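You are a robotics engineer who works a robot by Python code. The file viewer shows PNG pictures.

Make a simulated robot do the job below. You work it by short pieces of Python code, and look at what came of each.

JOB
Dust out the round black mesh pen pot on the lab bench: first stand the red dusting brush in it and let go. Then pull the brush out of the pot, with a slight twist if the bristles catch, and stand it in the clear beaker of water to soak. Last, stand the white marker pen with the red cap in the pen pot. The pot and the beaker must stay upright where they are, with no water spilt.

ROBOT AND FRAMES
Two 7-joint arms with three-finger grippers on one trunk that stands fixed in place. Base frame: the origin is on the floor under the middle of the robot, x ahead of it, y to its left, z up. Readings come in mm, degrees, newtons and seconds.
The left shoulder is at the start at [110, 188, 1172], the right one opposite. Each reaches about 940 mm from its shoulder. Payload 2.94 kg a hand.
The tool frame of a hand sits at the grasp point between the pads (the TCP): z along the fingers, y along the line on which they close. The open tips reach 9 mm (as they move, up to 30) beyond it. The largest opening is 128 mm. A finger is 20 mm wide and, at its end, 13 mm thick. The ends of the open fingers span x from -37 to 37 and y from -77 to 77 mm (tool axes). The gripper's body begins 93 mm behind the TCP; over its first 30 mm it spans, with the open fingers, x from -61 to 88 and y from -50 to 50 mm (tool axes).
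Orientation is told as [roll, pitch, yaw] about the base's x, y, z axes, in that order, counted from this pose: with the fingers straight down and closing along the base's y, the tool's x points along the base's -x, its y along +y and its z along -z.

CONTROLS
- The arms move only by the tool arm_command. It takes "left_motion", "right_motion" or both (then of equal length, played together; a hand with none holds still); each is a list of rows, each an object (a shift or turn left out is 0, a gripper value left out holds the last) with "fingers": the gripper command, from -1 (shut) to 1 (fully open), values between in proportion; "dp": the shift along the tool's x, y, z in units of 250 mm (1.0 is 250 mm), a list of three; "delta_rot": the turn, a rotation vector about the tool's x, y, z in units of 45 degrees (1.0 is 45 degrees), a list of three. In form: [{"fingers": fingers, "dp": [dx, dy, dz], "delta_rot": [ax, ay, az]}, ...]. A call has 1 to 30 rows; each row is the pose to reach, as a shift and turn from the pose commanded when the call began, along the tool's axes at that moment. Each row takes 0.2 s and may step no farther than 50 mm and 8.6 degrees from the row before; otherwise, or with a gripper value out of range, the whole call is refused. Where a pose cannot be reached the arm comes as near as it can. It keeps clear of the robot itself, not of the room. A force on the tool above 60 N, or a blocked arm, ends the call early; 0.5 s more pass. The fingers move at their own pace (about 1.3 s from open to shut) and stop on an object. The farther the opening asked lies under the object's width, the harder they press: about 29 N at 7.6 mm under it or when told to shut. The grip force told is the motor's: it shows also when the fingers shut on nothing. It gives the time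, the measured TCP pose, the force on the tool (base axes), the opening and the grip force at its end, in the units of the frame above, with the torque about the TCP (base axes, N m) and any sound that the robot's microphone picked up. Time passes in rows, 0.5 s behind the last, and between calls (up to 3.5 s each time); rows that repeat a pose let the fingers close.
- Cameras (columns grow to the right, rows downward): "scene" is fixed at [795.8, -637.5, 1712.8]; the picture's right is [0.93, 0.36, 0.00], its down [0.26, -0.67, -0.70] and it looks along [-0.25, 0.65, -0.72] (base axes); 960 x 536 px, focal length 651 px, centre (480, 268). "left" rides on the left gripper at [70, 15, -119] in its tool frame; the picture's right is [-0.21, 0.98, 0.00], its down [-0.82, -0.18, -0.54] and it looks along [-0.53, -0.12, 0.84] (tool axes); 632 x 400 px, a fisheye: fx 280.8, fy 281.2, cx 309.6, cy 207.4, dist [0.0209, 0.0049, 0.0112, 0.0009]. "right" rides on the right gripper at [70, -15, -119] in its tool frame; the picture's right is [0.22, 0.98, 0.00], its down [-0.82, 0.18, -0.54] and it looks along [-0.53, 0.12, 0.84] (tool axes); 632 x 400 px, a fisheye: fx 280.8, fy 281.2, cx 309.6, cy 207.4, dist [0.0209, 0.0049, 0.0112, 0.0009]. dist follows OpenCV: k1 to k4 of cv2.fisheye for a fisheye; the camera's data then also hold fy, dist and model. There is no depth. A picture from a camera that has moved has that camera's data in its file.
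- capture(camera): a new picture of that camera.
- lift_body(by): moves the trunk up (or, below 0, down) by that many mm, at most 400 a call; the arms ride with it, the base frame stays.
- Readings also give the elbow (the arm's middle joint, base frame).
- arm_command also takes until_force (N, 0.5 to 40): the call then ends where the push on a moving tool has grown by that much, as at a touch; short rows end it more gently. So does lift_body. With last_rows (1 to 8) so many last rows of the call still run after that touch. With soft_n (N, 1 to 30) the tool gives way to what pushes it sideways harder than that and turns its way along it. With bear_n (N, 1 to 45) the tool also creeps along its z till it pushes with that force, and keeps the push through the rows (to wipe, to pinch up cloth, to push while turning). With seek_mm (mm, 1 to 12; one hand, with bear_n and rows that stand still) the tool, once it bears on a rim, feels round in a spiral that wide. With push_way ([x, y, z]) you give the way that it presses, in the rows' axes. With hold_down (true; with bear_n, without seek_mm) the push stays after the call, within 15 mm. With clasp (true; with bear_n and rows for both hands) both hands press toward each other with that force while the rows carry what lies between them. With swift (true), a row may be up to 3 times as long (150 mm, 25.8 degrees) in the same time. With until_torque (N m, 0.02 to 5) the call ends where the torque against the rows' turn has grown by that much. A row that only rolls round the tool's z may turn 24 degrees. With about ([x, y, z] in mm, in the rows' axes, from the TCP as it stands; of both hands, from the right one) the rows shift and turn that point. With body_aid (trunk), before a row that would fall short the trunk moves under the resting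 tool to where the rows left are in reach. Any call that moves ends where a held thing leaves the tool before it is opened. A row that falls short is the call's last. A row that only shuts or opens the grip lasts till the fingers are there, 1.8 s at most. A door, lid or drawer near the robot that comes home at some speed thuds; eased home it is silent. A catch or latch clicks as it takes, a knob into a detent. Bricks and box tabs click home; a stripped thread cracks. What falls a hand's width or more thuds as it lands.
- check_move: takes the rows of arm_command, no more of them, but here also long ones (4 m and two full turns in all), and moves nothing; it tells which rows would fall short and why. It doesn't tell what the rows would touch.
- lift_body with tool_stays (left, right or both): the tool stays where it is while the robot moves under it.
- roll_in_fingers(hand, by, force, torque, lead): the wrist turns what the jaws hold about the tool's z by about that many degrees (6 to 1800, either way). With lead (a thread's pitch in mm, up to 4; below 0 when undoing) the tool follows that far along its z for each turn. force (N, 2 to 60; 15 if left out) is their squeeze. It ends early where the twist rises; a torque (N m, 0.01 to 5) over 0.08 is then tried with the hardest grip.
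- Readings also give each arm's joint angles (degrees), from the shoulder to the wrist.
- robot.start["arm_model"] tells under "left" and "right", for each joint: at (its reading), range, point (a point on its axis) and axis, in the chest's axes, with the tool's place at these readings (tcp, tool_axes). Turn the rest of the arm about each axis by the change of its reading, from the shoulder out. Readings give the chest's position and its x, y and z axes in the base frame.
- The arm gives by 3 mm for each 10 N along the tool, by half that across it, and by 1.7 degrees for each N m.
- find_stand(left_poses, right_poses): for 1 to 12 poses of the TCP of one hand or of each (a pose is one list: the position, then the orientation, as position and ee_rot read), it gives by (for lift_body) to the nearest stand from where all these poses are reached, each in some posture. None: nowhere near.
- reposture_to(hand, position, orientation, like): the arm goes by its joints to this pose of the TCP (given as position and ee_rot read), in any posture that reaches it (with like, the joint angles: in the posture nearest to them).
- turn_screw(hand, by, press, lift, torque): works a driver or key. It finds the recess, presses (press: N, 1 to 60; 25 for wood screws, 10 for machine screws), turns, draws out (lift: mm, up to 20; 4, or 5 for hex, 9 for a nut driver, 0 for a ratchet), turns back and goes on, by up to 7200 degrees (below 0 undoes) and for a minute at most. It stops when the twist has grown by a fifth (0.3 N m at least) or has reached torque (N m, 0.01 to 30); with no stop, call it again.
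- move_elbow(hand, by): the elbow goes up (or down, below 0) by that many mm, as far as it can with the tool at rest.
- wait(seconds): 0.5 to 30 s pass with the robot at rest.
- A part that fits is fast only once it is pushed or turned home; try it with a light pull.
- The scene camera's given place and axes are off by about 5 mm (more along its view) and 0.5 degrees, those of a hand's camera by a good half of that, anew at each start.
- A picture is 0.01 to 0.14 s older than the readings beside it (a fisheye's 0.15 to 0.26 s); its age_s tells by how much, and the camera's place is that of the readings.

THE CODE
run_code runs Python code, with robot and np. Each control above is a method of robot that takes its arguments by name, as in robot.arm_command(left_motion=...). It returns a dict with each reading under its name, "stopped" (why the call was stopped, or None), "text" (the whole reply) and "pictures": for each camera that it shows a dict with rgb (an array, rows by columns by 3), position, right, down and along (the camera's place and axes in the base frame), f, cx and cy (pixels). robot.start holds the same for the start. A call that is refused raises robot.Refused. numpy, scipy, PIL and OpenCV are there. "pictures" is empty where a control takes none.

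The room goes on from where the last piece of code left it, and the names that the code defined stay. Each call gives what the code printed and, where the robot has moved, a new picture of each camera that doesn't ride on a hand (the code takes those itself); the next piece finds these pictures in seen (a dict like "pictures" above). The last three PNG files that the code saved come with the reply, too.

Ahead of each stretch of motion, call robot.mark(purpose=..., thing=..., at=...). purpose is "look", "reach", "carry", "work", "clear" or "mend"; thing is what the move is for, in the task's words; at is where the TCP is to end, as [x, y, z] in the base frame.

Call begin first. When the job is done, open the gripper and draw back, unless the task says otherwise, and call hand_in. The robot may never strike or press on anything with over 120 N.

Request:
begin()

```text
The code runs in /workdir/runs/start0.
time: 0.0
left_position: [395.4, 122.2, 1241.5]
left_ee_rot: [-0.3, 0.0, 0.1]
left_ft_force: [0.0, -0.1, -0.3]
left_ft_torque: [-0.03, -0.04, 0.0]
left_opening: 128.2
left_grip_force: 0.1
left_joint angles: [137.0, 74.2, -50.8, 116.0, 131.0, -115.2, 87.0]
left_elbow: [355.3, 415.0, 1317.2]
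right_position: [440.9, -209.9, 1256.4]
right_ee_rot: [0.1, 0.0, -0.1]
right_ft_force: [-0.7, -0.3, 0.5]
right_ft_torque: [0.01, -0.01, 0.02]
right_opening: 128.1
right_grip_force: 0.0
right_joint angles: [148.8, 87.4, -71.6, 108.5, -52.7, 115.2, -116.5]
right_elbow: [286.3, -465.9, 1333.0]
trunk travel left (down, up): [-367.0, 180.0]
chest position: [61.7, -1.0, 1160.2]
chest axes: [[0.8566, 0.0, -0.516], [0.0, 1.0, 0.0], [0.516, 0.0, 0.8566]]
at 0 s; pictures: scene
```

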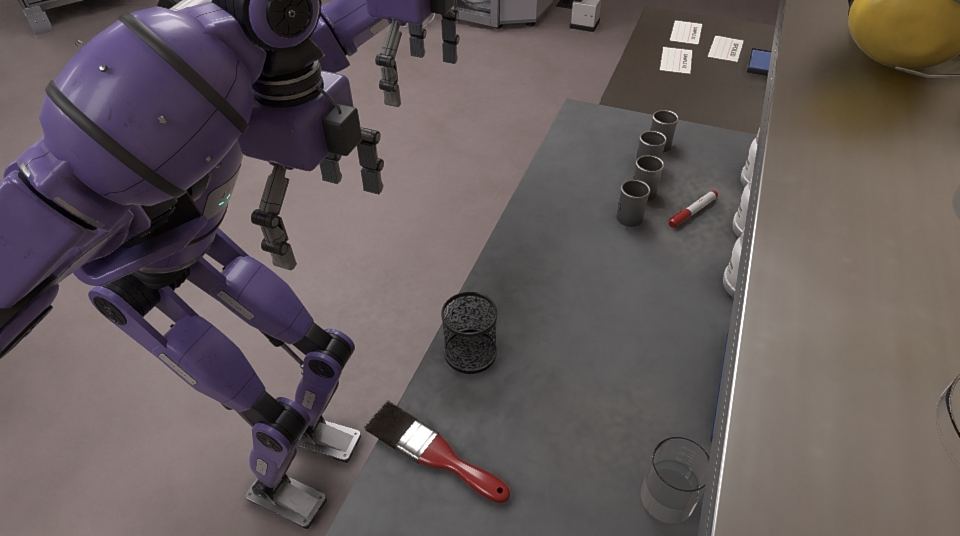

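```python
from PIL import Image
import json
print({k:(v if k not in('pictures',) else list(v.keys())) for k,v in robot.start.items()})
P={}
for c in ['scene','left','right']:
    r=robot.capture(camera=c)
    p=r['pictures'][c]; P[c]=p
    print(c,{k:v for k,v in p.items() if k!='rgb'})
    im=Image.fromarray(p['rgb']); im=im.resize((im.width*2,im.height*2),Image.LANCZOS); im.save(c+'0.png')
```

```text
{'stopped': None, 'text': 'time: 0.0\nleft_position: [395.4, 122.2, 1241.5]\nleft_ee_rot: [-0.3, 0.0, 0.1]\nleft_ft_force: [0.0, -0.1, -0.3]\nleft_ft_torque: [-0.03, -0.04, 0.0]\nleft_opening: 128.2\nleft_grip_force: 0.1\nleft_joint angles: [137.0, 74.2, -50.8, 116.0, 131.0, -115.2, 87.0]\nleft_elbow: [355.3, 415.0, 1317.2]\nright_position: [440.9, -209.9, 1256.4]\nright_ee_rot: [0.1, 0.0, -0.1]\nright_ft_force: [-0.7, -0.3, 0.5]\nright_ft_torque: [0.01, -0.01, 0.02]\nright_opening: 128.1\nright_grip_force: 0.0\nright_joint angles: [148.8, 87.4, -71.6, 108.5, -52.7, 115.2, -116.5]\nright_elbow: [286.3, -465.9, 1333.0]\ntrunk travel left (down, up): [-367.0, 180.0]\nchest position: [61.7, -1.0, 1160.2]\nchest axes: [[0.8566, 0.0, -0.516], [0.0, 1.0, 0.0], [0.516, 0.0, 0.8566]]', 'time': 0.0, 'left_position': [395.4, 122.2, 1241.5], 'left_ee_rot': [-0.3, 0.0, 0.1], 'left_ft_force': [0.0, -0.1, -0.3], 'left_ft_torque': [-0.03, -0.04, 0.0], 'left_opening': 128.2, 'left_grip_force': 0.1, 'left_joint angles': [137.0, 74.2, -50.8, 116.0, 131.0, -115.2, 87.0], 'left_elbow': [355.3, 415.0, 1317.2], 'right_position': [440.9, -209.9, 1256.4], 'right_ee_rot': [0.1, 0.0, -0.1], 'right_ft_force': [-0.7, -0.3, 0.5], 'right_ft_torque': [0.01, -0.01, 0.02], 'right_opening': 128.1, 'right_grip_force': 0.0, 'right_joint angles': [148.8, 87.4, -71.6, 108.5, -52.7, 115.2, -116.5], 'right_elbow':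 [286.3, -465.9, 1333.0], 'trunk travel left (down, up)': [-367.0, 180.0], 'chest position': [61.7, -1.0, 1160.2], 'chest axes': [[0.8566, 0.0, -0.516], [0.0, 1.0, 0.0], [0.516, 0.0, 0.8566]], 'pictures': ['scene', 'right', 'left'], 'arm_model': {'left': {'at': [136.96, 74.18, -50.84, 116.01, 131.01, -115.17, 87.04], 'range': [[-66.0, 170.0], [-23.0, 147.0], [-147.0, 147.0], [2.0, 144.0], [-164.0, 164.0], [-115.0, 115.0], [-172.0, 172.0]], 'point': [[20.0, 125.6, 0.0], [34.7, 187.5, 35.7], [75.3, 262.2, 104.3], [169.5, 415.3, 287.5], [160.5, 328.2, 357.3], [119.6, 121.9, 446.5], [148.0, 121.8, 399.4]], 'axis': [[0.0, -0.9553, -0.2955], [-0.7308, -0.2017, 0.6521], [-0.3718, -0.6835, -0.6282], [0.9281, -0.2867, -0.2375], [0.179, 0.9031, -0.3904], [-0.8553, -0.0533, -0.5154], [-0.5162, 0.0017, 0.8565]], 'slides': [False, False, False, False, False, False, False], 'tcp': [242.4, 121.5, 242.6], 'tool_axes': [[-0.8565, -0.0017, -0.5162], [-0.0006, 1.0, -0.0023], [0.5162, -0.0017, -0.8565]]}, 'right': {'at': [148.78, 87.39, -71.56, 108.47, -52.68, 115.16, -116.52], 'range': [[-66.0, 170.0], [-23.0, 147.0], [-147.0, 147.0], [2.0, 144.0], [-164.0, 164.0], [-115.0, 115.0], [-172.0, 172.0]], 'point': [[20.0, -125.6, 0.0], [31.2, -186.8, 38.2], [50.4, -275.6, 98.8], [101.1, -464.6, 264.9], [121.8, -396.1, 350.9], [150.8, -211.3, 482.2], [179.2, -211.2, 435.1]], 'axis': [[0.0, -0.9553, 0.2955], [0.8551, -0.1532, -0.4952], [0.1756, -0.8133, 0.5547], [-0.9655, -0.0323, 0.2583], [0.1267, 0.8087, 0.5745], [-0.7662, 0.4476, -0.461], [0.5163, 0.0017, -0.8564]], 'slides': [False, False, False, False, False, False, False], 'tcp': [273.7, -210.9, 278.3], 'tool_axes': [[-0.8564, 0.0012, -0.5163], [0.0002, 1.0, 0.0021], [0.5163, 0.0017, -0.8564]]}}}
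scene {'position': array([ 795.8, -637.5, 1712.8]), 'right': array([0.9326, 0.3609, 0.    ]), 'down': array([ 0.2582, -0.6673, -0.6986]), 'along': array([-0.2521,  0.6515, -0.7156]), 'f': 651.2, 'cx': 480.0, 'cy': 268.0, 'age_s': 0.037}
left {'position': array([ 324.4,  137.7, 1362.1]), 'right': array([ 0.2137,  0.9769, -0.003 ]), 'down': array([ 0.8216, -0.178 ,  0.5414]), 'along': array([ 0.5284, -0.1181, -0.8407]), 'f': 280.8, 'cx': 309.6, 'cy': 207.4, 'fy': 281.2, 'dist': array([0.0209, 0.0049, 0.0112, 0.0009]), 'model': 'fisheye', 'age_s': 0.196}
right {'position': array([ 370. , -225.6, 1377. ]), 'right': array([-0.2147,  0.9767,  0.0023]), 'down': array([0.8216, 0.1794, 0.5411]), 'along': array([ 0.528,  0.118, -0.841]), 'f': 280.8, 'cx': 309.6, 'cy': 207.4, 'fy': 281.2, 'dist': array([0.0209, 0.0049, 0.0112, 0.0009]), 'model': 'fisheye', 'age_s': 0.187}
at 0 s; pictures: scene0.png, left0.png, right0.png
```

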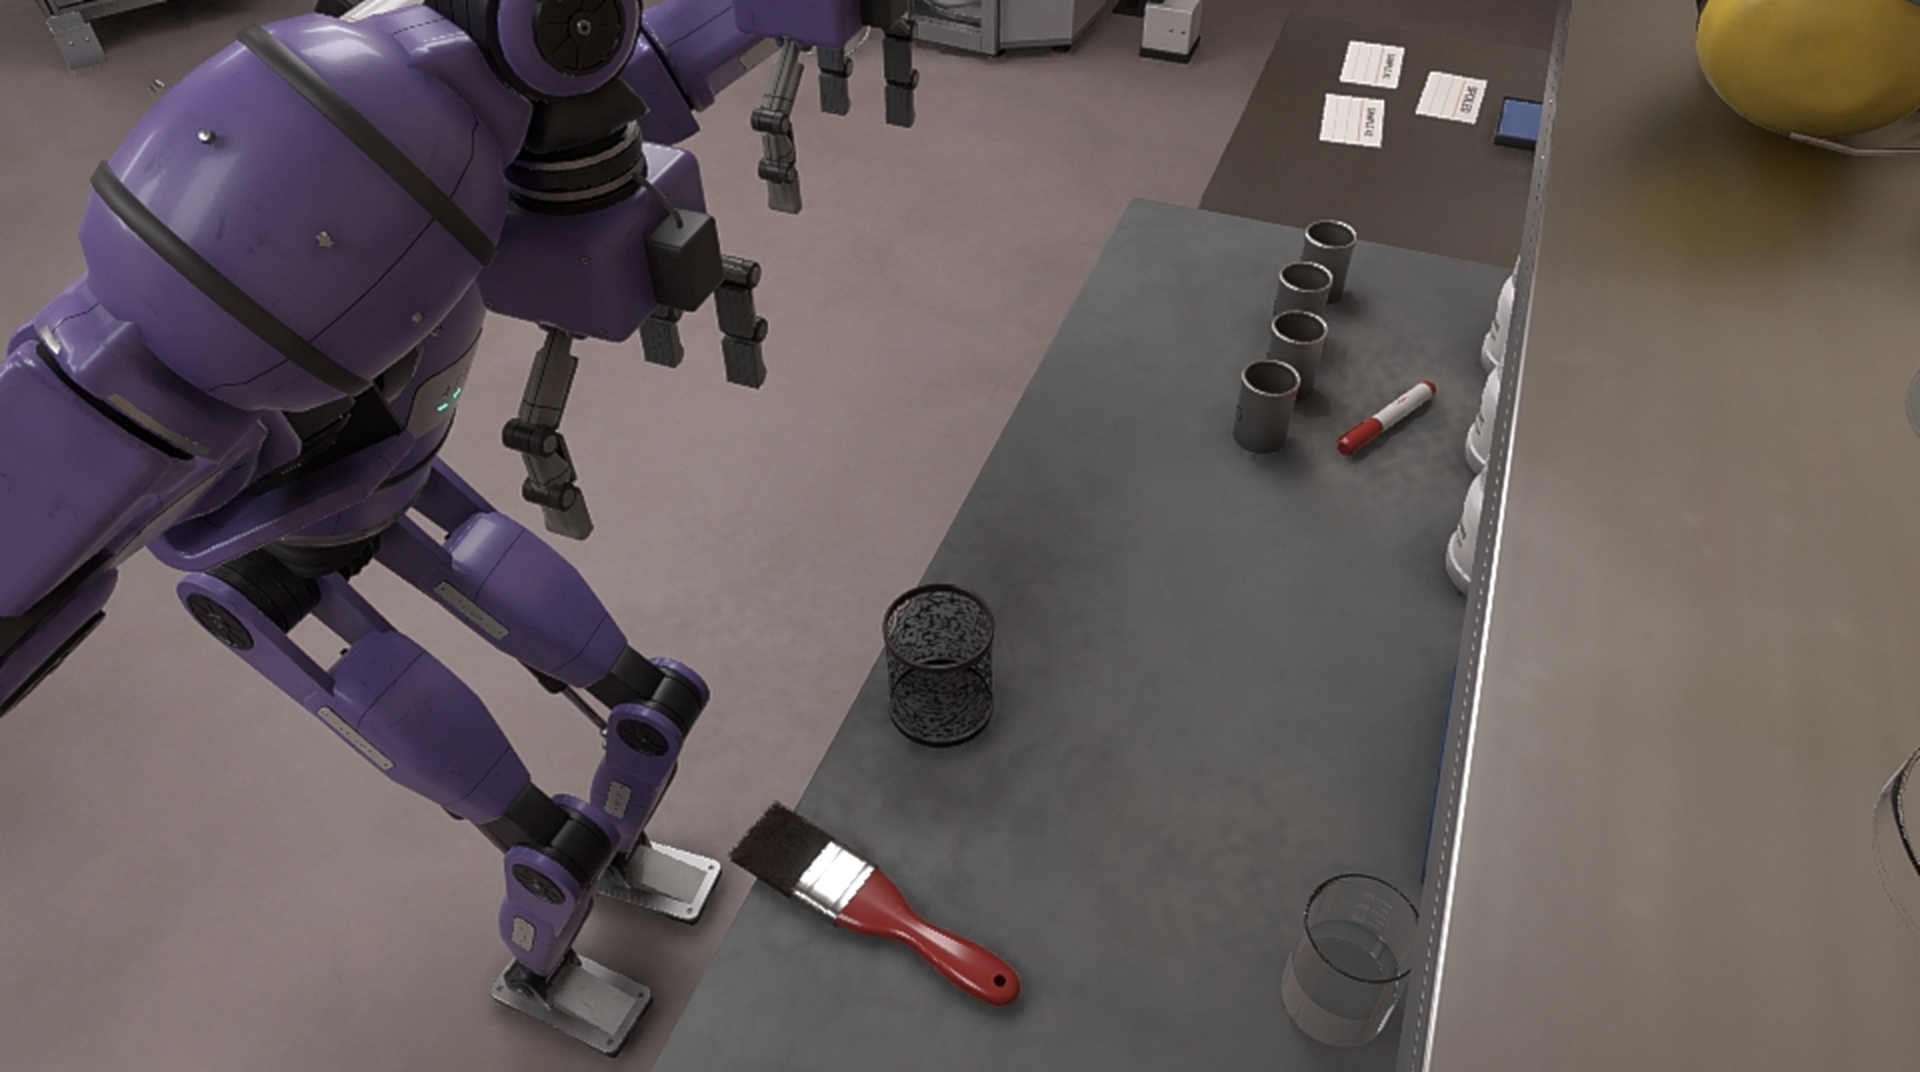

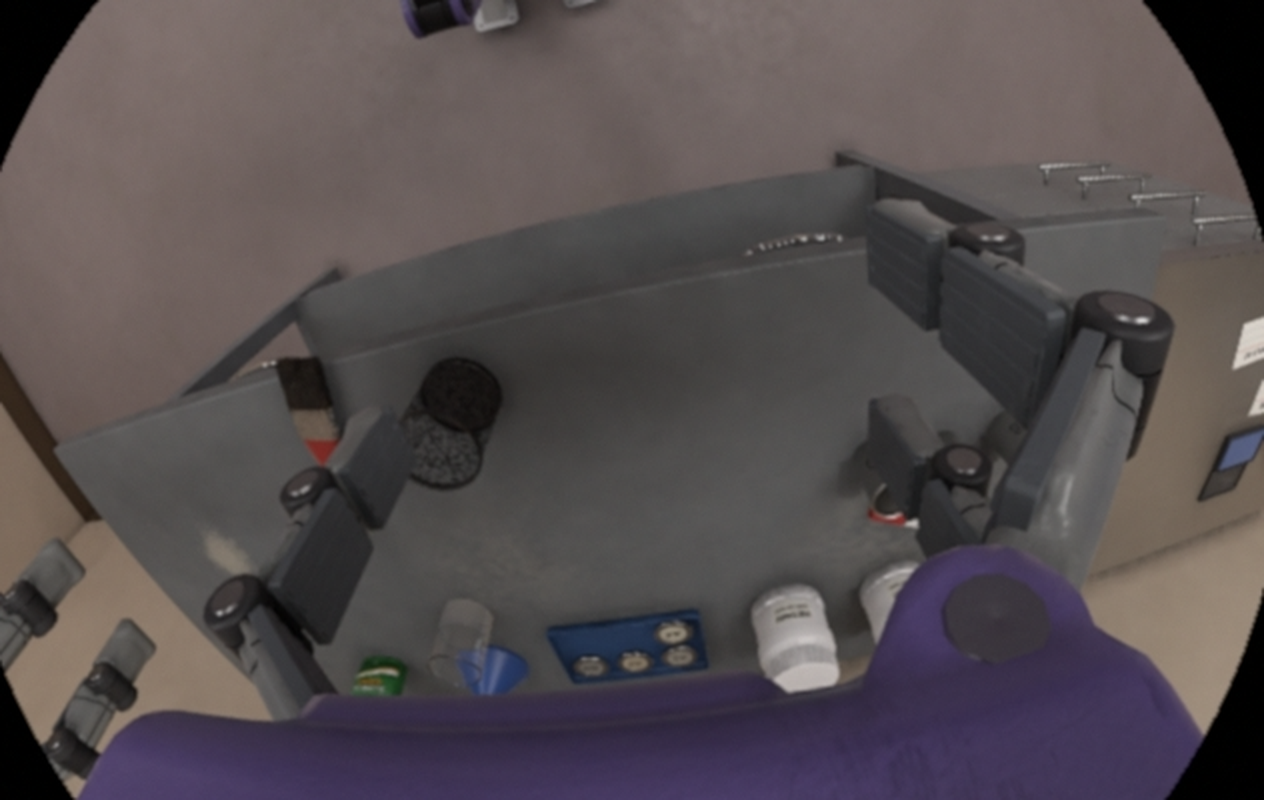

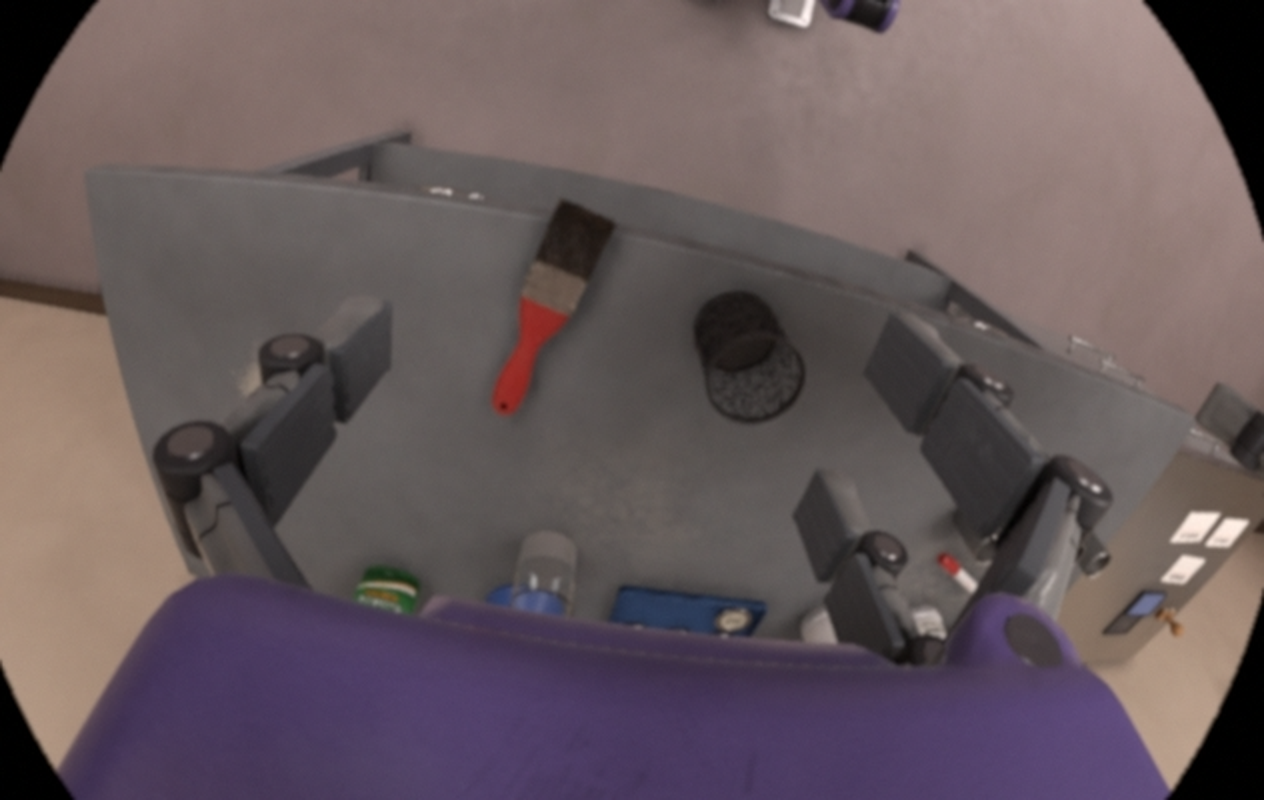

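```python
import cv2
from scipy.spatial.transform import Rotation as Rot
from scipy.optimize import least_squares
np.set_printoptions(precision=2,suppress=True,linewidth=150)
def ray(p,u,v):
    if p.get('model')=='fisheye':
        x=(u-p['cx'])/p['f']; y=(v-p['cy'])/p['fy']; td=np.hypot(x,y); k=p['dist']; t=td
        for i in range(30):
            t-= (t*(1+k[0]*t**2+k[1]*t**4+k[2]*t**6+k[3]*t**8)-td)/(1+3*k[0]*t**2+5*k[1]*t**4+7*k[2]*t**6+9*k[3]*t**8)
        s=np.sin(t)/max(td,1e-9); d=np.array([x*s,y*s,np.cos(t)])
    else:
        d=np.array([(u-p['cx'])/p['f'],(v-p['cy'])/p['f'],1.])
    d=d[0]*p['right']+d[1]*p['down']+d[2]*p['along']
    return np.array(p['position'],float),d/np.linalg.norm(d)
def proj(p,X):
    X=np.atleast_2d(X)-p['position']; x=X@p['right'];y=X@p['down'];z=X@p['along']
    if p.get('model')=='fisheye':
        r=np.hypot(x,y);t=np.arctan2(r,z);k=p['dist'];td=t*(1+k[0]*t**2+k[1]*t**4+k[2]*t**6+k[3]*t**8)
        return np.c_[p['cx']+p['f']*td*x/r,p['cy']+p['fy']*td*y/r]
    return np.c_[p['cx']+p['f']*x/z,p['cy']+p['f']*y/z]
def onz(p,u,v,z):
    o,d=ray(p,u,v);return o+d*(z-o[2])/d[2]
def tri(*obs):
    A=np.zeros((3,3));b=np.zeros(3);R=[ray(*o) for o in obs]
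    for o,d in R:
        M=np.eye(3)-np.outer(d,d);A+=M;b+=M@o
    X=np.linalg.solve(A,b)
    return X,np.array([np.linalg.norm(np.cross(X-o,d)) for o,d in R])
from PIL import ImageDraw
def crop(p,box,s,name,pts=None,gain=1.0,grid=10):
    a=np.clip(p['rgb'].astype(float)*gain,0,255).astype(np.uint8)
    im=Image.fromarray(a).crop(box); im=im.resize((im.width*s,im.height*s),Image.BICUBIC)
    d=ImageDraw.Draw(im)
    for u in range((box[0]//grid+1)*grid,box[2],grid):
        d.line([((u-box[0]+.5)*s,0),((u-box[0]+.5)*s,8)],fill='yellow'); d.text(((u-box[0]+.5)*s-8,10),str(u),fill='yellow')
    for v in range((box[1]//grid+1)*grid,box[3],grid):
        d.line([(0,(v-box[1]+.5)*s),(8,(v-box[1]+.5)*s)],fill='yellow'); d.text((10,(v-box[1]+.5)*s-5),str(v),fill='yellow')
    if pts is not None:
        for u,v in pts:
            x=(u-box[0]+.5)*s;y=(v-box[1]+.5)*s; d.ellipse([x-1.5,y-1.5,x+1.5,y+1.5],fill='lime')
    im.save(name); return im
S,L,R_=P['scene'],P['left'],P['right']
print('hole',tri((S,500,490),(R_,252,203)))
print('br c1',tri((S,389,401),(R_,308,112),(L,159,178)))
print('br c2',tri((S,365,428),(R_,281,100),(L,138,180)))
print('corner',tri((S,567,99),(R_,597,207),(L,580,106)))
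print('cap',tri((S,671,224),(R_,471,279)))
crop(S,(350,280,530,515),5,'a.png',gain=1.4)
crop(S,(620,420,740,536),9,'b.png',gain=1.4)
crop(R_,(230,90,420,320),5,'c.png',gain=1.4)
```

```text
hole (array([ 680.38, -272.4 ,  908.01]), array([2.23, 2.23]))
br c1 (array([ 481.75, -202.52,  905.35]), array([4.5 , 2.01, 2.71]))
br c2 (array([ 471.01, -252.87,  906.65]), array([3.6 , 2.98, 2.66]))
corner (array([491.31, 725.69, 877.85]), array([0.81, 1.79, 1.27]))
cap (array([800.63, 331.84, 906.87]), array([1.14, 1.14]))
at 0 s; pictures: a.png, b.png, c.png
```

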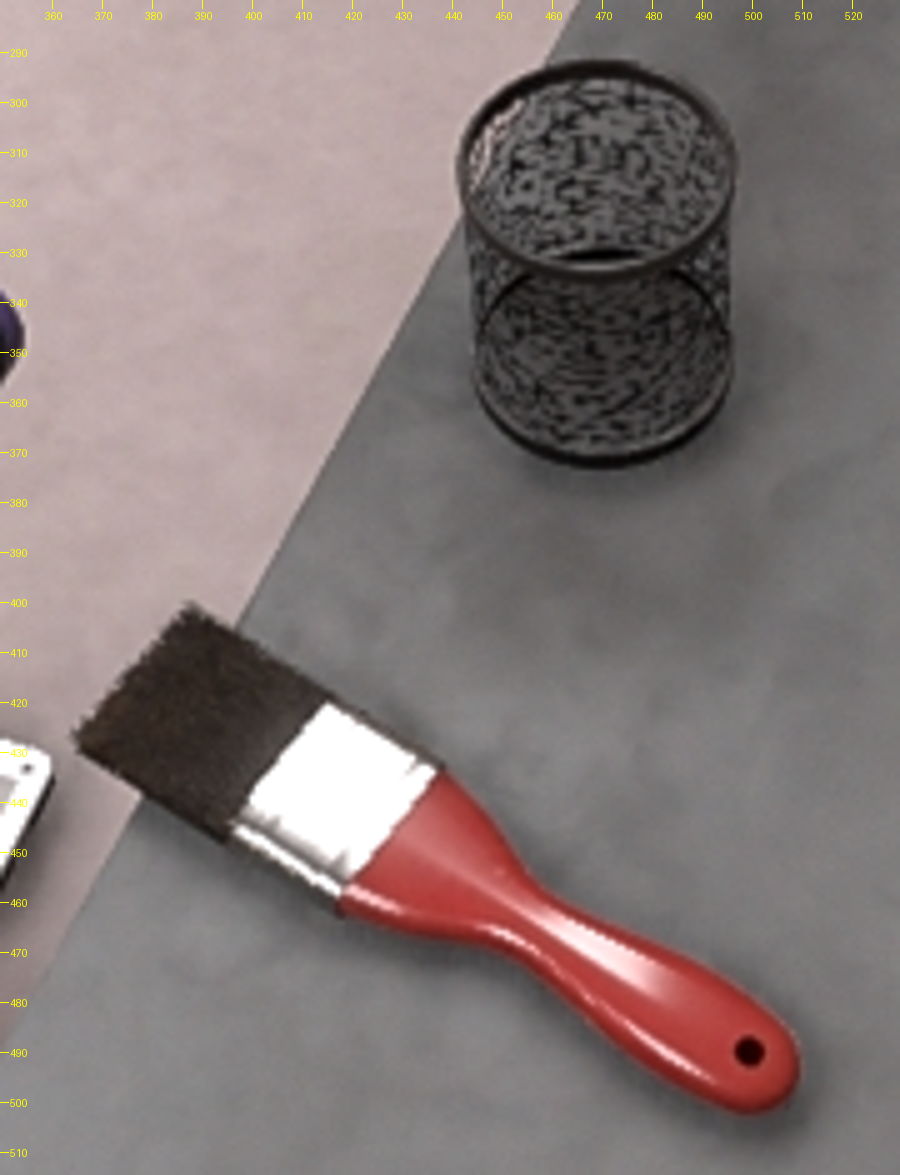

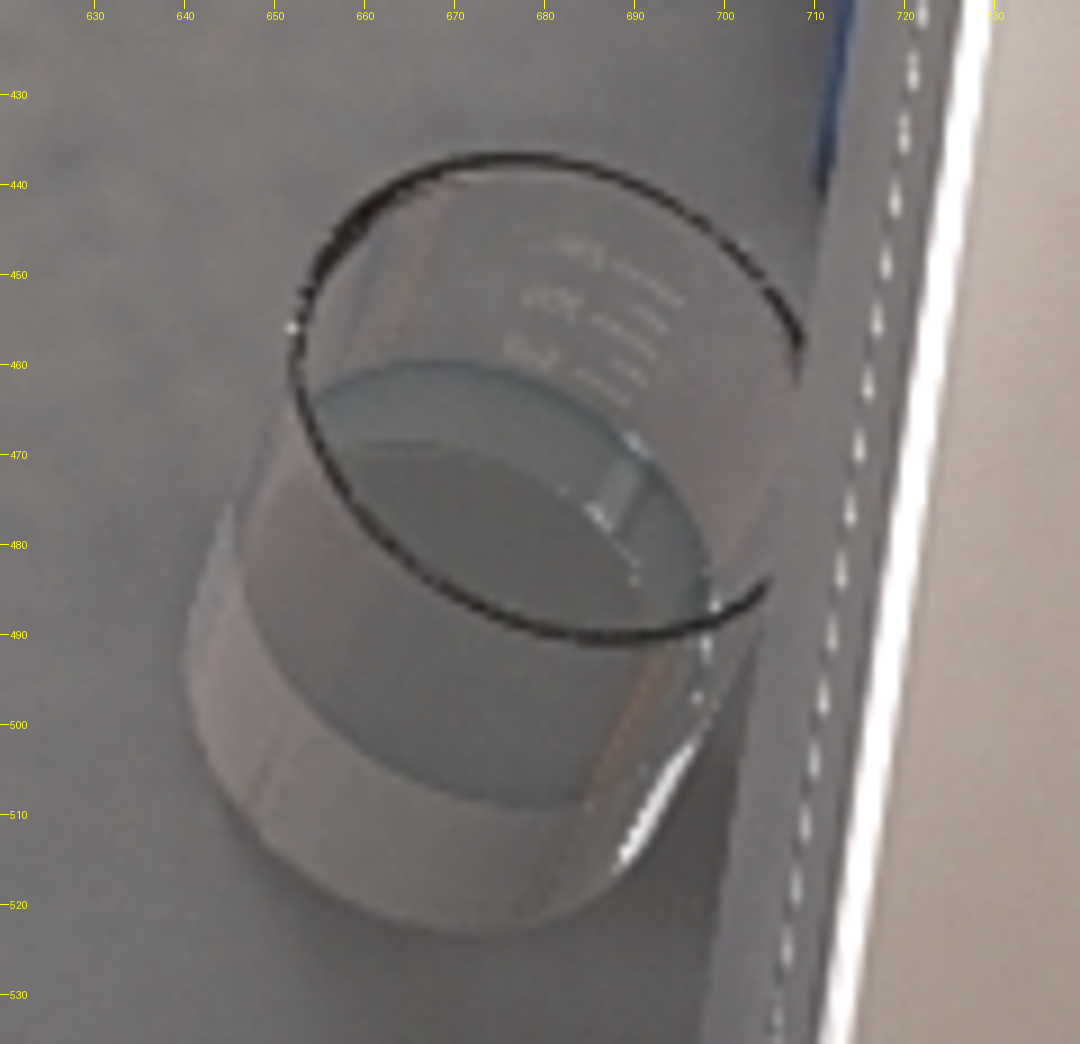

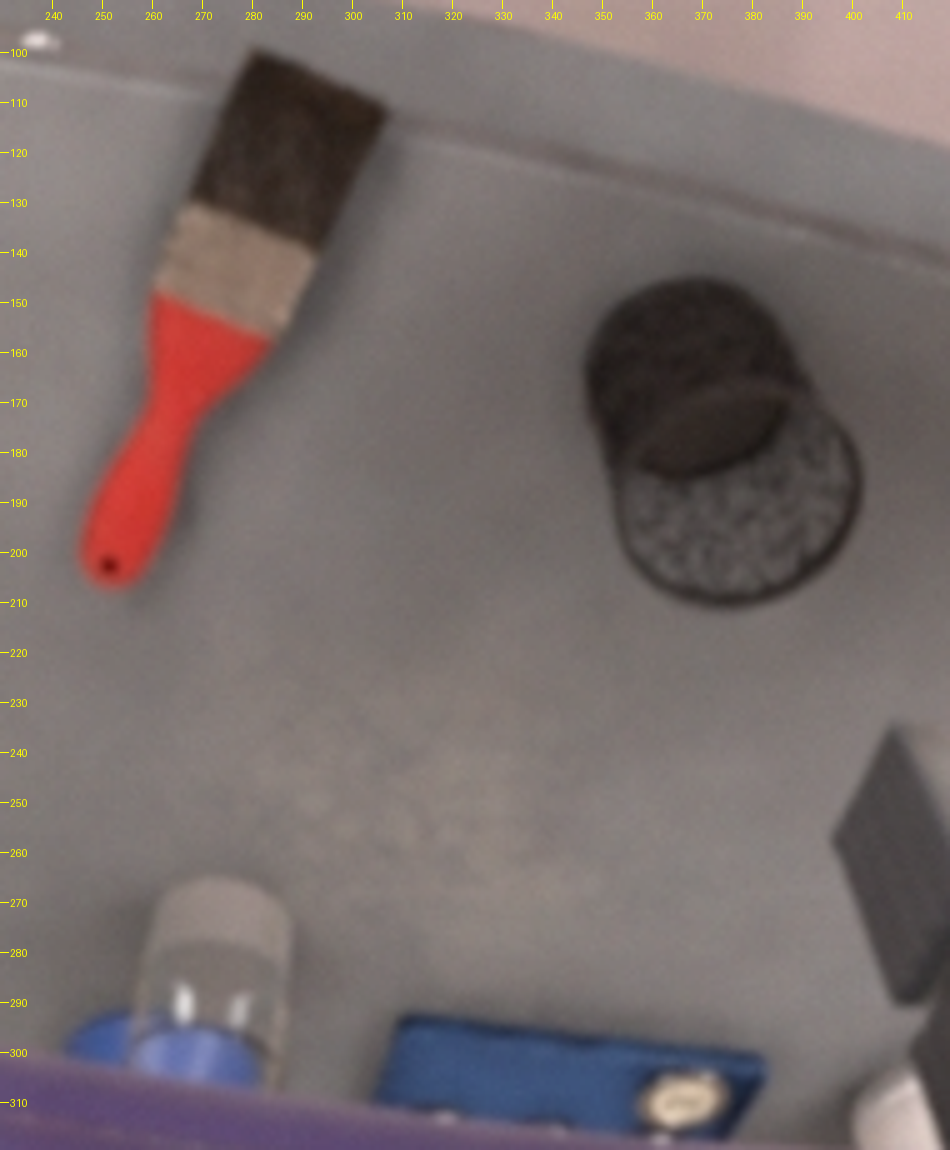

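```python
def circ(c,r,z,n=72):
    t=np.linspace(0,2*np.pi,n,endpoint=False);return np.c_[c[0]+r*np.cos(t),c[1]+r*np.sin(t),np.full(n,z)]
def fitc(p,pts,z):
    X=np.array([onz(p,u,v,z) for u,v in pts])[:,:2]
    s=least_squares(lambda q:np.linalg.norm(X-q[:2],axis=1)-q[2],[*X.mean(0),30]);return s.x,np.abs(s.fun).max()
def z2p(pts,box,s): return [(x/s+box[0]-.5,y/s+box[1]-.5) for x,y in pts]
potS_top=z2p([(597,60),(457,168),(738,165),(597,279),(500,92),(697,92),(500,248),(698,246)],(350,280),5)
potS_bot=z2p([(603,469),(472,365),(735,360),(512,440),(695,438)],(350,280),5)
potR_top=z2p([(863,485),(728,608),(615,510),(820,572),(650,582),(840,415)],(230,90),5)
potR_bot=z2p([(695,277),(585,370),(620,306),(765,305),(680,478),(760,450)],(230,90),5)
bkS_top=z2p([(515,157),(297,355),(797,340),(610,640),(765,587),(400,560),(690,213),(360,220)],(620,420),9)
bkS_bot=z2p([(187,670),(470,935),(270,850),(620,880),(360,912),(205,760)],(620,420),9)
bkS_w=z2p([(430,360),(540,808),(240,560),(330,720),(650,470),(708,590),(320,400)],(620,420),9)
for z in (880,890,900): print('bot',z,fitc(S,potS_bot,z),fitc(R_,potR_bot,z),fitc(S,bkS_bot,z))
for z in (970,980,990,1000): print('top',z,fitc(S,potS_top,z),fitc(R_,potR_top,z),fitc(S,bkS_top,z))
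for z in (920,930,940): print('water',z,fitc(S,bkS_w,z))
for z in (890,1200,1300,1350,1400,1450,1500): print('shelf',z,onz(S,697,535,z),onz(S,778,0,z),onz(S,712,535,z),onz(S,786,0,z))
for z in (890,): print('edge',onz(S,326,535,z),onz(S,567,99,z),onz(R_,45,85,z),onz(R_,240,103,z),onz(R_,410,141,z),onz(L,28,223,z),onz(L,300,149,z),onz(L,580,106,z))
crop(S,(600,100,770,300),6,'a.png',gain=1.4)
crop(L,(160,160,450,370),4,'b.png',gain=1.6)
crop(R_,(380,220,632,400),5,'c.png',gain=1.4)
```

```text
bot 880 (array([554.77, -57.78,  41.75]), np.float64(0.06340122618235)) (array([563.3 , -65.5 ,  43.06]), np.float64(0.8440624695924654)) (array([ 887.92, -187.55,   34.91]), np.float64(0.2721412740301332))
bot 890 (array([557.66, -64.74,  41.25]), np.float64(0.06263992426772802)) (array([559.41, -68.72,  42.2 ]), np.float64(0.827079322523339)) (array([ 886.82, -192.95,   34.49]), np.float64(0.26887348746078743))
bot 900 (array([560.56, -71.7 ,  40.75]), np.float64(0.0618786222426948)) (array([555.53, -71.94,  41.33]), np.float64(0.8100961747801634)) (array([ 885.71, -198.35,   34.07]), np.float64(0.26560570071577416))
top 970 (array([552.59, -54.26,  42.33]), np.float64(0.5300002773811698)) (array([565.67, -63.83,  43.6 ]), np.float64(0.580099759300218)) (array([ 887.62, -185.02,   35.56]), np.float64(1.0462961748907418))
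top 980 (array([555.87, -62.11,  41.76]), np.float64(0.5228651105013924)) (array([560.86, -67.8 ,  42.53]), np.float64(0.5658466947503626)) (array([ 886.39, -191.11,   35.08]), np.float64(1.0322103353098484))
top 990 (array([559.14, -69.97,  41.19]), np.float64(0.5157299403389786)) (array([556.05, -71.78,  41.46]), np.float64(0.5515936288953043)) (array([ 885.15, -197.2 ,   34.6 ]), np.float64(1.0181244961314064))
top 1000 (array([562.42, -77.82,  40.62]), np.float64(0.5085947733097527)) (array([551.25, -75.75,  40.39]), np.float64(0.5373405640902362)) (array([ 883.92, -203.29,   34.12]), np.float64(1.0040386568109838))
water 920 (array([ 887.1 , -187.94,   33.1 ]), np.float64(0.7817567346013021))
water 930 (array([ 885.95, -193.61,   32.68]), np.float64(0.7718960292131527))
water 940 (array([ 884.8 , -199.28,   32.27]), np.float64(0.7620353243694922))
shelf 890 [ 930.91 -228.44  890.  ] [ 927.29 1459.95  890.  ] [ 948.55 -221.62  890.  ] [ 949.31 1468.48  890.  ]
shelf 1200 [ 880.   -382.56 1200.  ] [ 877.75  669.71 1200.  ] [ 891.   -378.31 1200.  ] [ 891.47  675.02 1200.  ]
shelf 1300 [ 863.58 -432.28 1300.  ] [ 861.77  414.8  1300.  ] [ 872.43 -428.85 1300.  ] [ 872.82  419.07 1300.  ]
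shelf 1350 [ 855.37 -457.13 1350.  ] [ 853.78  287.34 1350.  ] [ 863.15 -454.12 1350.  ] [ 863.49  291.1  1350.  ]
shelf 1400 [ 847.16 -481.99 1400.  ] [ 845.79  159.88 1400.  ] [ 853.87 -479.4  1400.  ] [ 854.16  163.12 1400.  ]
shelf 1450 [ 838.95 -506.85 1450.  ] [ 837.8    32.42 1450.  ] [ 844.59 -504.67 1450.  ] [ 844.83   35.14 1450.  ]
shelf 1500 [ 830.74 -531.71 1500.  ] [ 829.81  -95.04 1500.  ] [ 835.3  -529.94 1500.  ] [ 835.5   -92.83 1500.  ]
edge [ 494.62 -397.28  890.  ] [496.26 706.72 890.  ] [ 489.92 -786.85  890.  ] [ 489.62 -323.06  890.  ] [490.12  -4.17 890.  ] [ 492.76 -791.18  890.  ] [496.48  81.08 890.  ] [488.14 710.14 890.  ]
at 0 s; pictures: a.png, b.png, c.png
```

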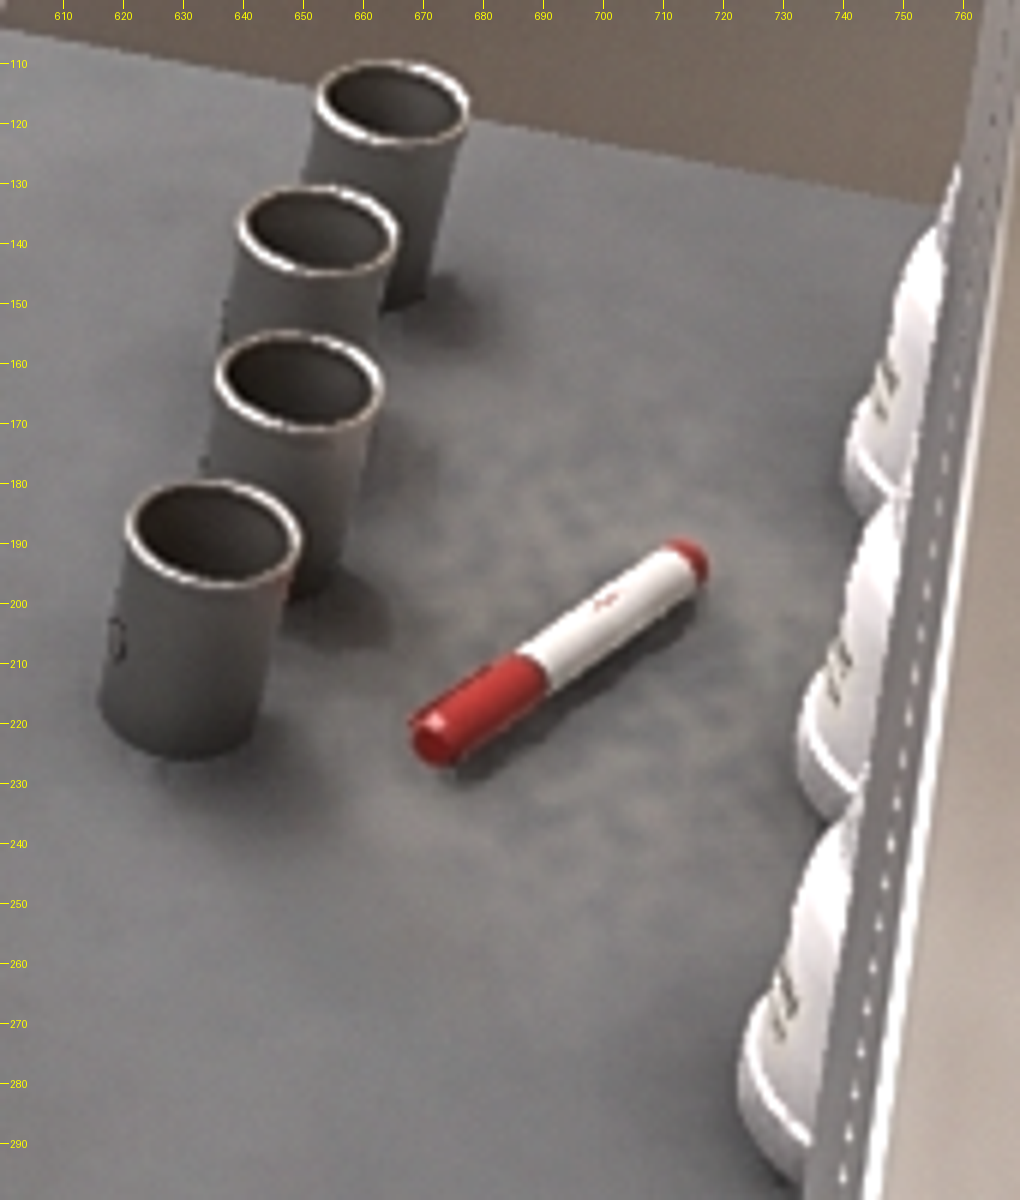

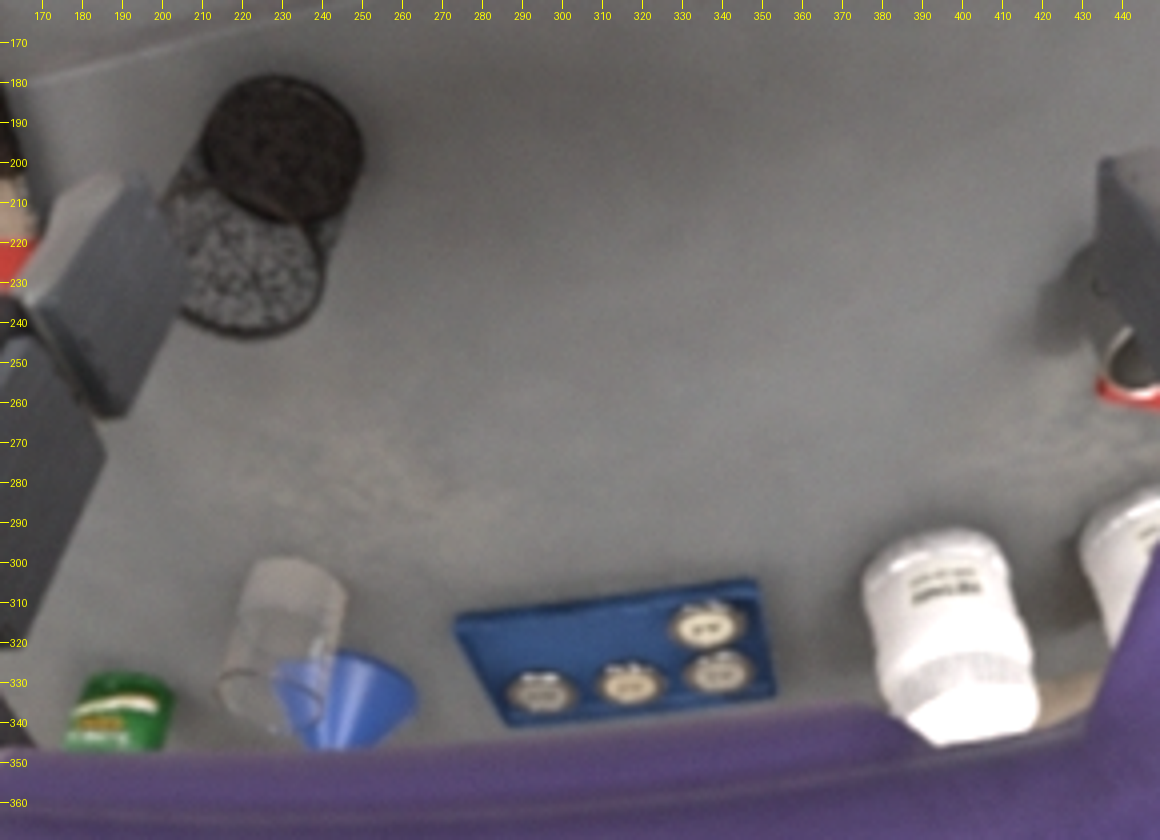

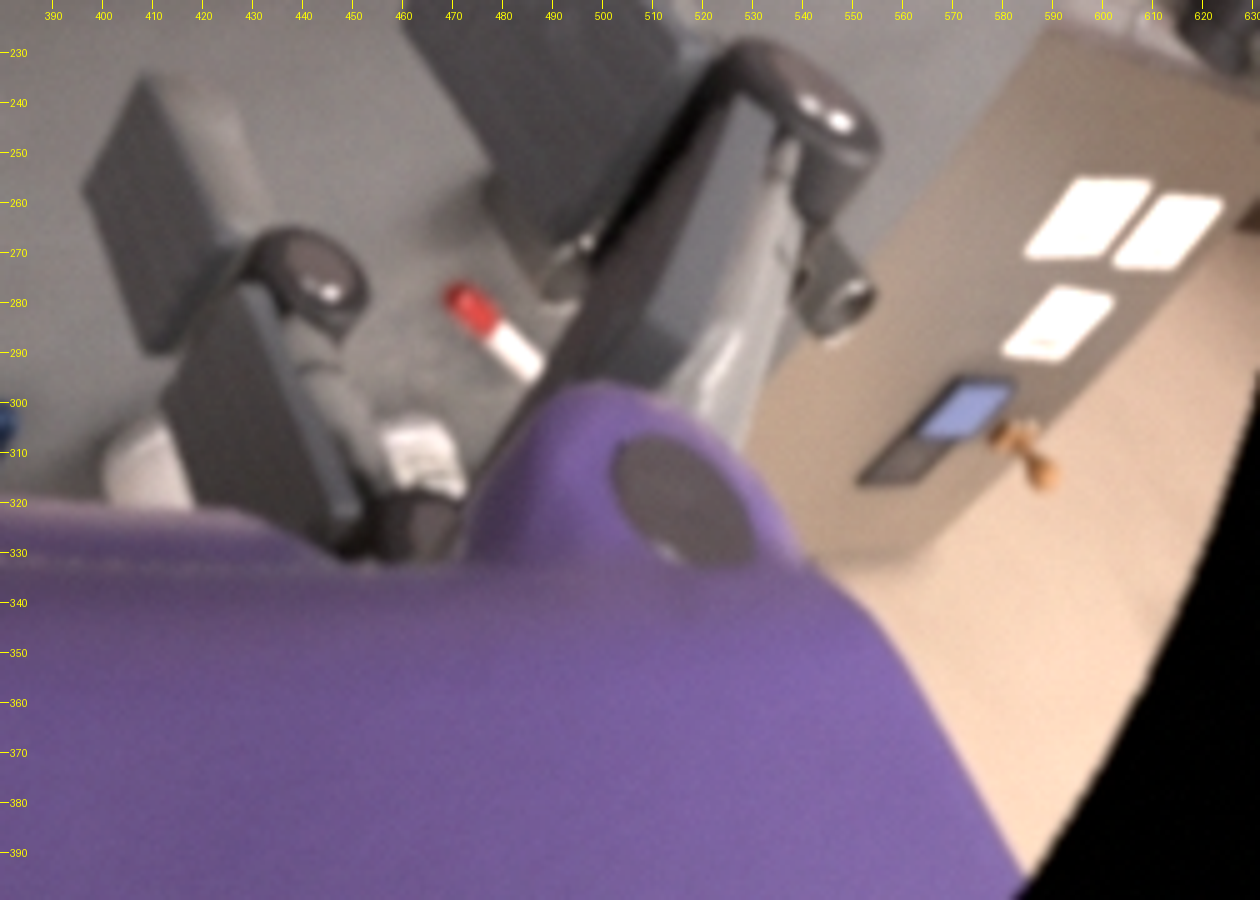

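```python
def rect(p,c,ax,z,w,h,s,gain=1.4):
    ax=np.array(ax,float);ax/=np.linalg.norm(ax);ay=np.array([-ax[1],ax[0]])
    a,b=np.meshgrid(np.arange(w[0],w[1],1/s),np.arange(h[1],h[0],-1/s))
    X=np.c_[c[0]+a.ravel()*ax[0]+b.ravel()*ay[0],c[1]+a.ravel()*ax[1]+b.ravel()*ay[1],np.full(a.size,z)]
    uv=proj(p,X).astype(np.float32)
    im=cv2.remap(p['rgb'],uv[:,0].reshape(a.shape),uv[:,1].reshape(a.shape),cv2.INTER_CUBIC)
    raw=im.copy()
    im=Image.fromarray(np.clip(im*gain,0,255).astype(np.uint8));d=ImageDraw.Draw(im)
    for t in range(int(np.ceil(w[0]/10))*10,w[1],10):
        for q in range(int(np.ceil(h[0]/10))*10,h[1],10):
            x=(t-w[0])*s;y=(h[1]-q)*s;d.ellipse([x-1,y-1,x+1,y+1],fill='lime' if (q==0 or t==0) else 'yellow')
        if t%20==0:d.text(((t-w[0])*s-6,2),str(t),fill='yellow')
    for q in range(int(np.ceil(h[0]/20))*20,h[1],20): d.text((2,(h[1]-q)*s-5),str(q),fill='yellow')
    return im,raw
def vstack(ims,name):
    W=max(i.width for i in ims);o=Image.new('RGB',(W,sum(i.height for i in ims)));y=0
    for i in ims:o.paste(i,(0,y));y+=i.height
    o.save(name)
tip=np.array([476.4,-227.7]);ax=np.array([680.4,-272.4])-tip;ax/=np.linalg.norm(ax);print(ax,np.degrees(np.arctan2(ax[1],ax[0])))
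i1,r1=rect(S,tip,ax,902,(-20,240),(-45,45),4);i2,r2=rect(R_,tip,ax,902,(-20,240),(-45,45),4)
vstack([i1,i2],'a.png')
def redprof(r,w0,h1,s,ts):
    f=r.astype(float);m=(f[...,0]-f[...,1]);m=m>0.45*np.percentile(m,99)
    for t in ts:
        k=np.where(m[:,int((t-w0)*s)])[0]
        if len(k):print(t,'w',(k.max()-k.min()+1)/s,'c',h1-(k.max()+k.min())/2/s,end=' | ')
    print()
redprof(r1,-20,45,4,range(90,226,5));redprof(r2,-20,45,4,range(90,226,5))
mk0=onz(S,671.8,222.8,902);mk1=onz(S,714,192.5,902);print(mk0,mk1,np.linalg.norm(mk1-mk0))
for u,v in [(635,188),(649.3,162.3),(652.5,137.3),(664.8,116)]: print(onz(S,u,v,963))
print(onz(S,629.5,217,893), onz(S,722,279,900),onz(S,732,222,900),onz(S,740,176,900))
```

```text
[ 0.98 -0.21] -12.359188414900284
95 w 48.25 c 2.0 | 100 w 46.25 c 2.25 | 105 w 44.25 c 2.0 | 110 w 41.5 c 2.125 | 115 w 37.75 c 2.0 | 120 w 33.25 c 2.0 | 125 w 29.25 c 2.0 | 130 w 25.0 c 2.125 | 135 w 22.5 c 2.125 | 140 w 21.25 c 2.25 | 145 w 21.0 c 2.375 | 150 w 22.0 c 2.375 | 155 w 23.5 c 2.125 | 160 w 25.5 c 2.375 | 165 w 26.75 c 2.25 | 170 w 28.75 c 2.25 | 175 w 29.75 c 2.25 | 180 w 31.25 c 2.25 | 185 w 31.75 c 2.25 | 190 w 32.0 c 2.125 | 195 w 31.75 c 2.25 | 200 w 30.75 c 2.25 | 205 w 29.5 c 2.125 | 210 w 27.75 c 2.25 | 215 w 23.5 c 1.875 | 220 w 13.0 c 1.625 | 
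95 w 43.75 c -3.0 | 100 w 45.0 c -2.625 | 105 w 43.0 c -2.625 | 110 w 39.75 c -2.5 | 115 w 36.0 c -2.625 | 120 w 31.5 c -2.625 | 125 w 27.5 c -2.875 | 130 w 24.0 c -2.875 | 135 w 21.5 c -2.875 | 140 w 20.5 c -3.125 | 145 w 21.25 c -3.25 | 150 w 22.5 c -3.125 | 155 w 23.5 c -3.125 | 160 w 25.25 c -3.25 | 165 w 26.75 c -3.5 | 170 w 28.75 c -3.25 | 175 w 29.5 c -3.375 | 180 w 30.75 c -3.25 | 185 w 31.0 c -3.375 | 190 w 31.25 c -3.25 | 195 w 30.75 c -3.25 | 200 w 29.75 c -3.25 | 205 w 28.25 c -3.0 | 210 w 26.25 c -3.0 | 215 w 21.5 c -2.875 | 220 w 10.25 c -2.75 | 
[801.46 339.81 902.  ] [863.62 459.42 902.  ] 134.7962829875284
[722.17 338.04 963.  ]
[731.61 425.36 963.  ]
[721.68 510.59 963.  ]
[731.06 596.94 963.  ]
[723.58 338.26 893.  ] [906.24 227.76 900.  ] [906.28 385.19 900.  ] [906.18 534.94 900.  ]
at 0 s; pictures: a.png
```

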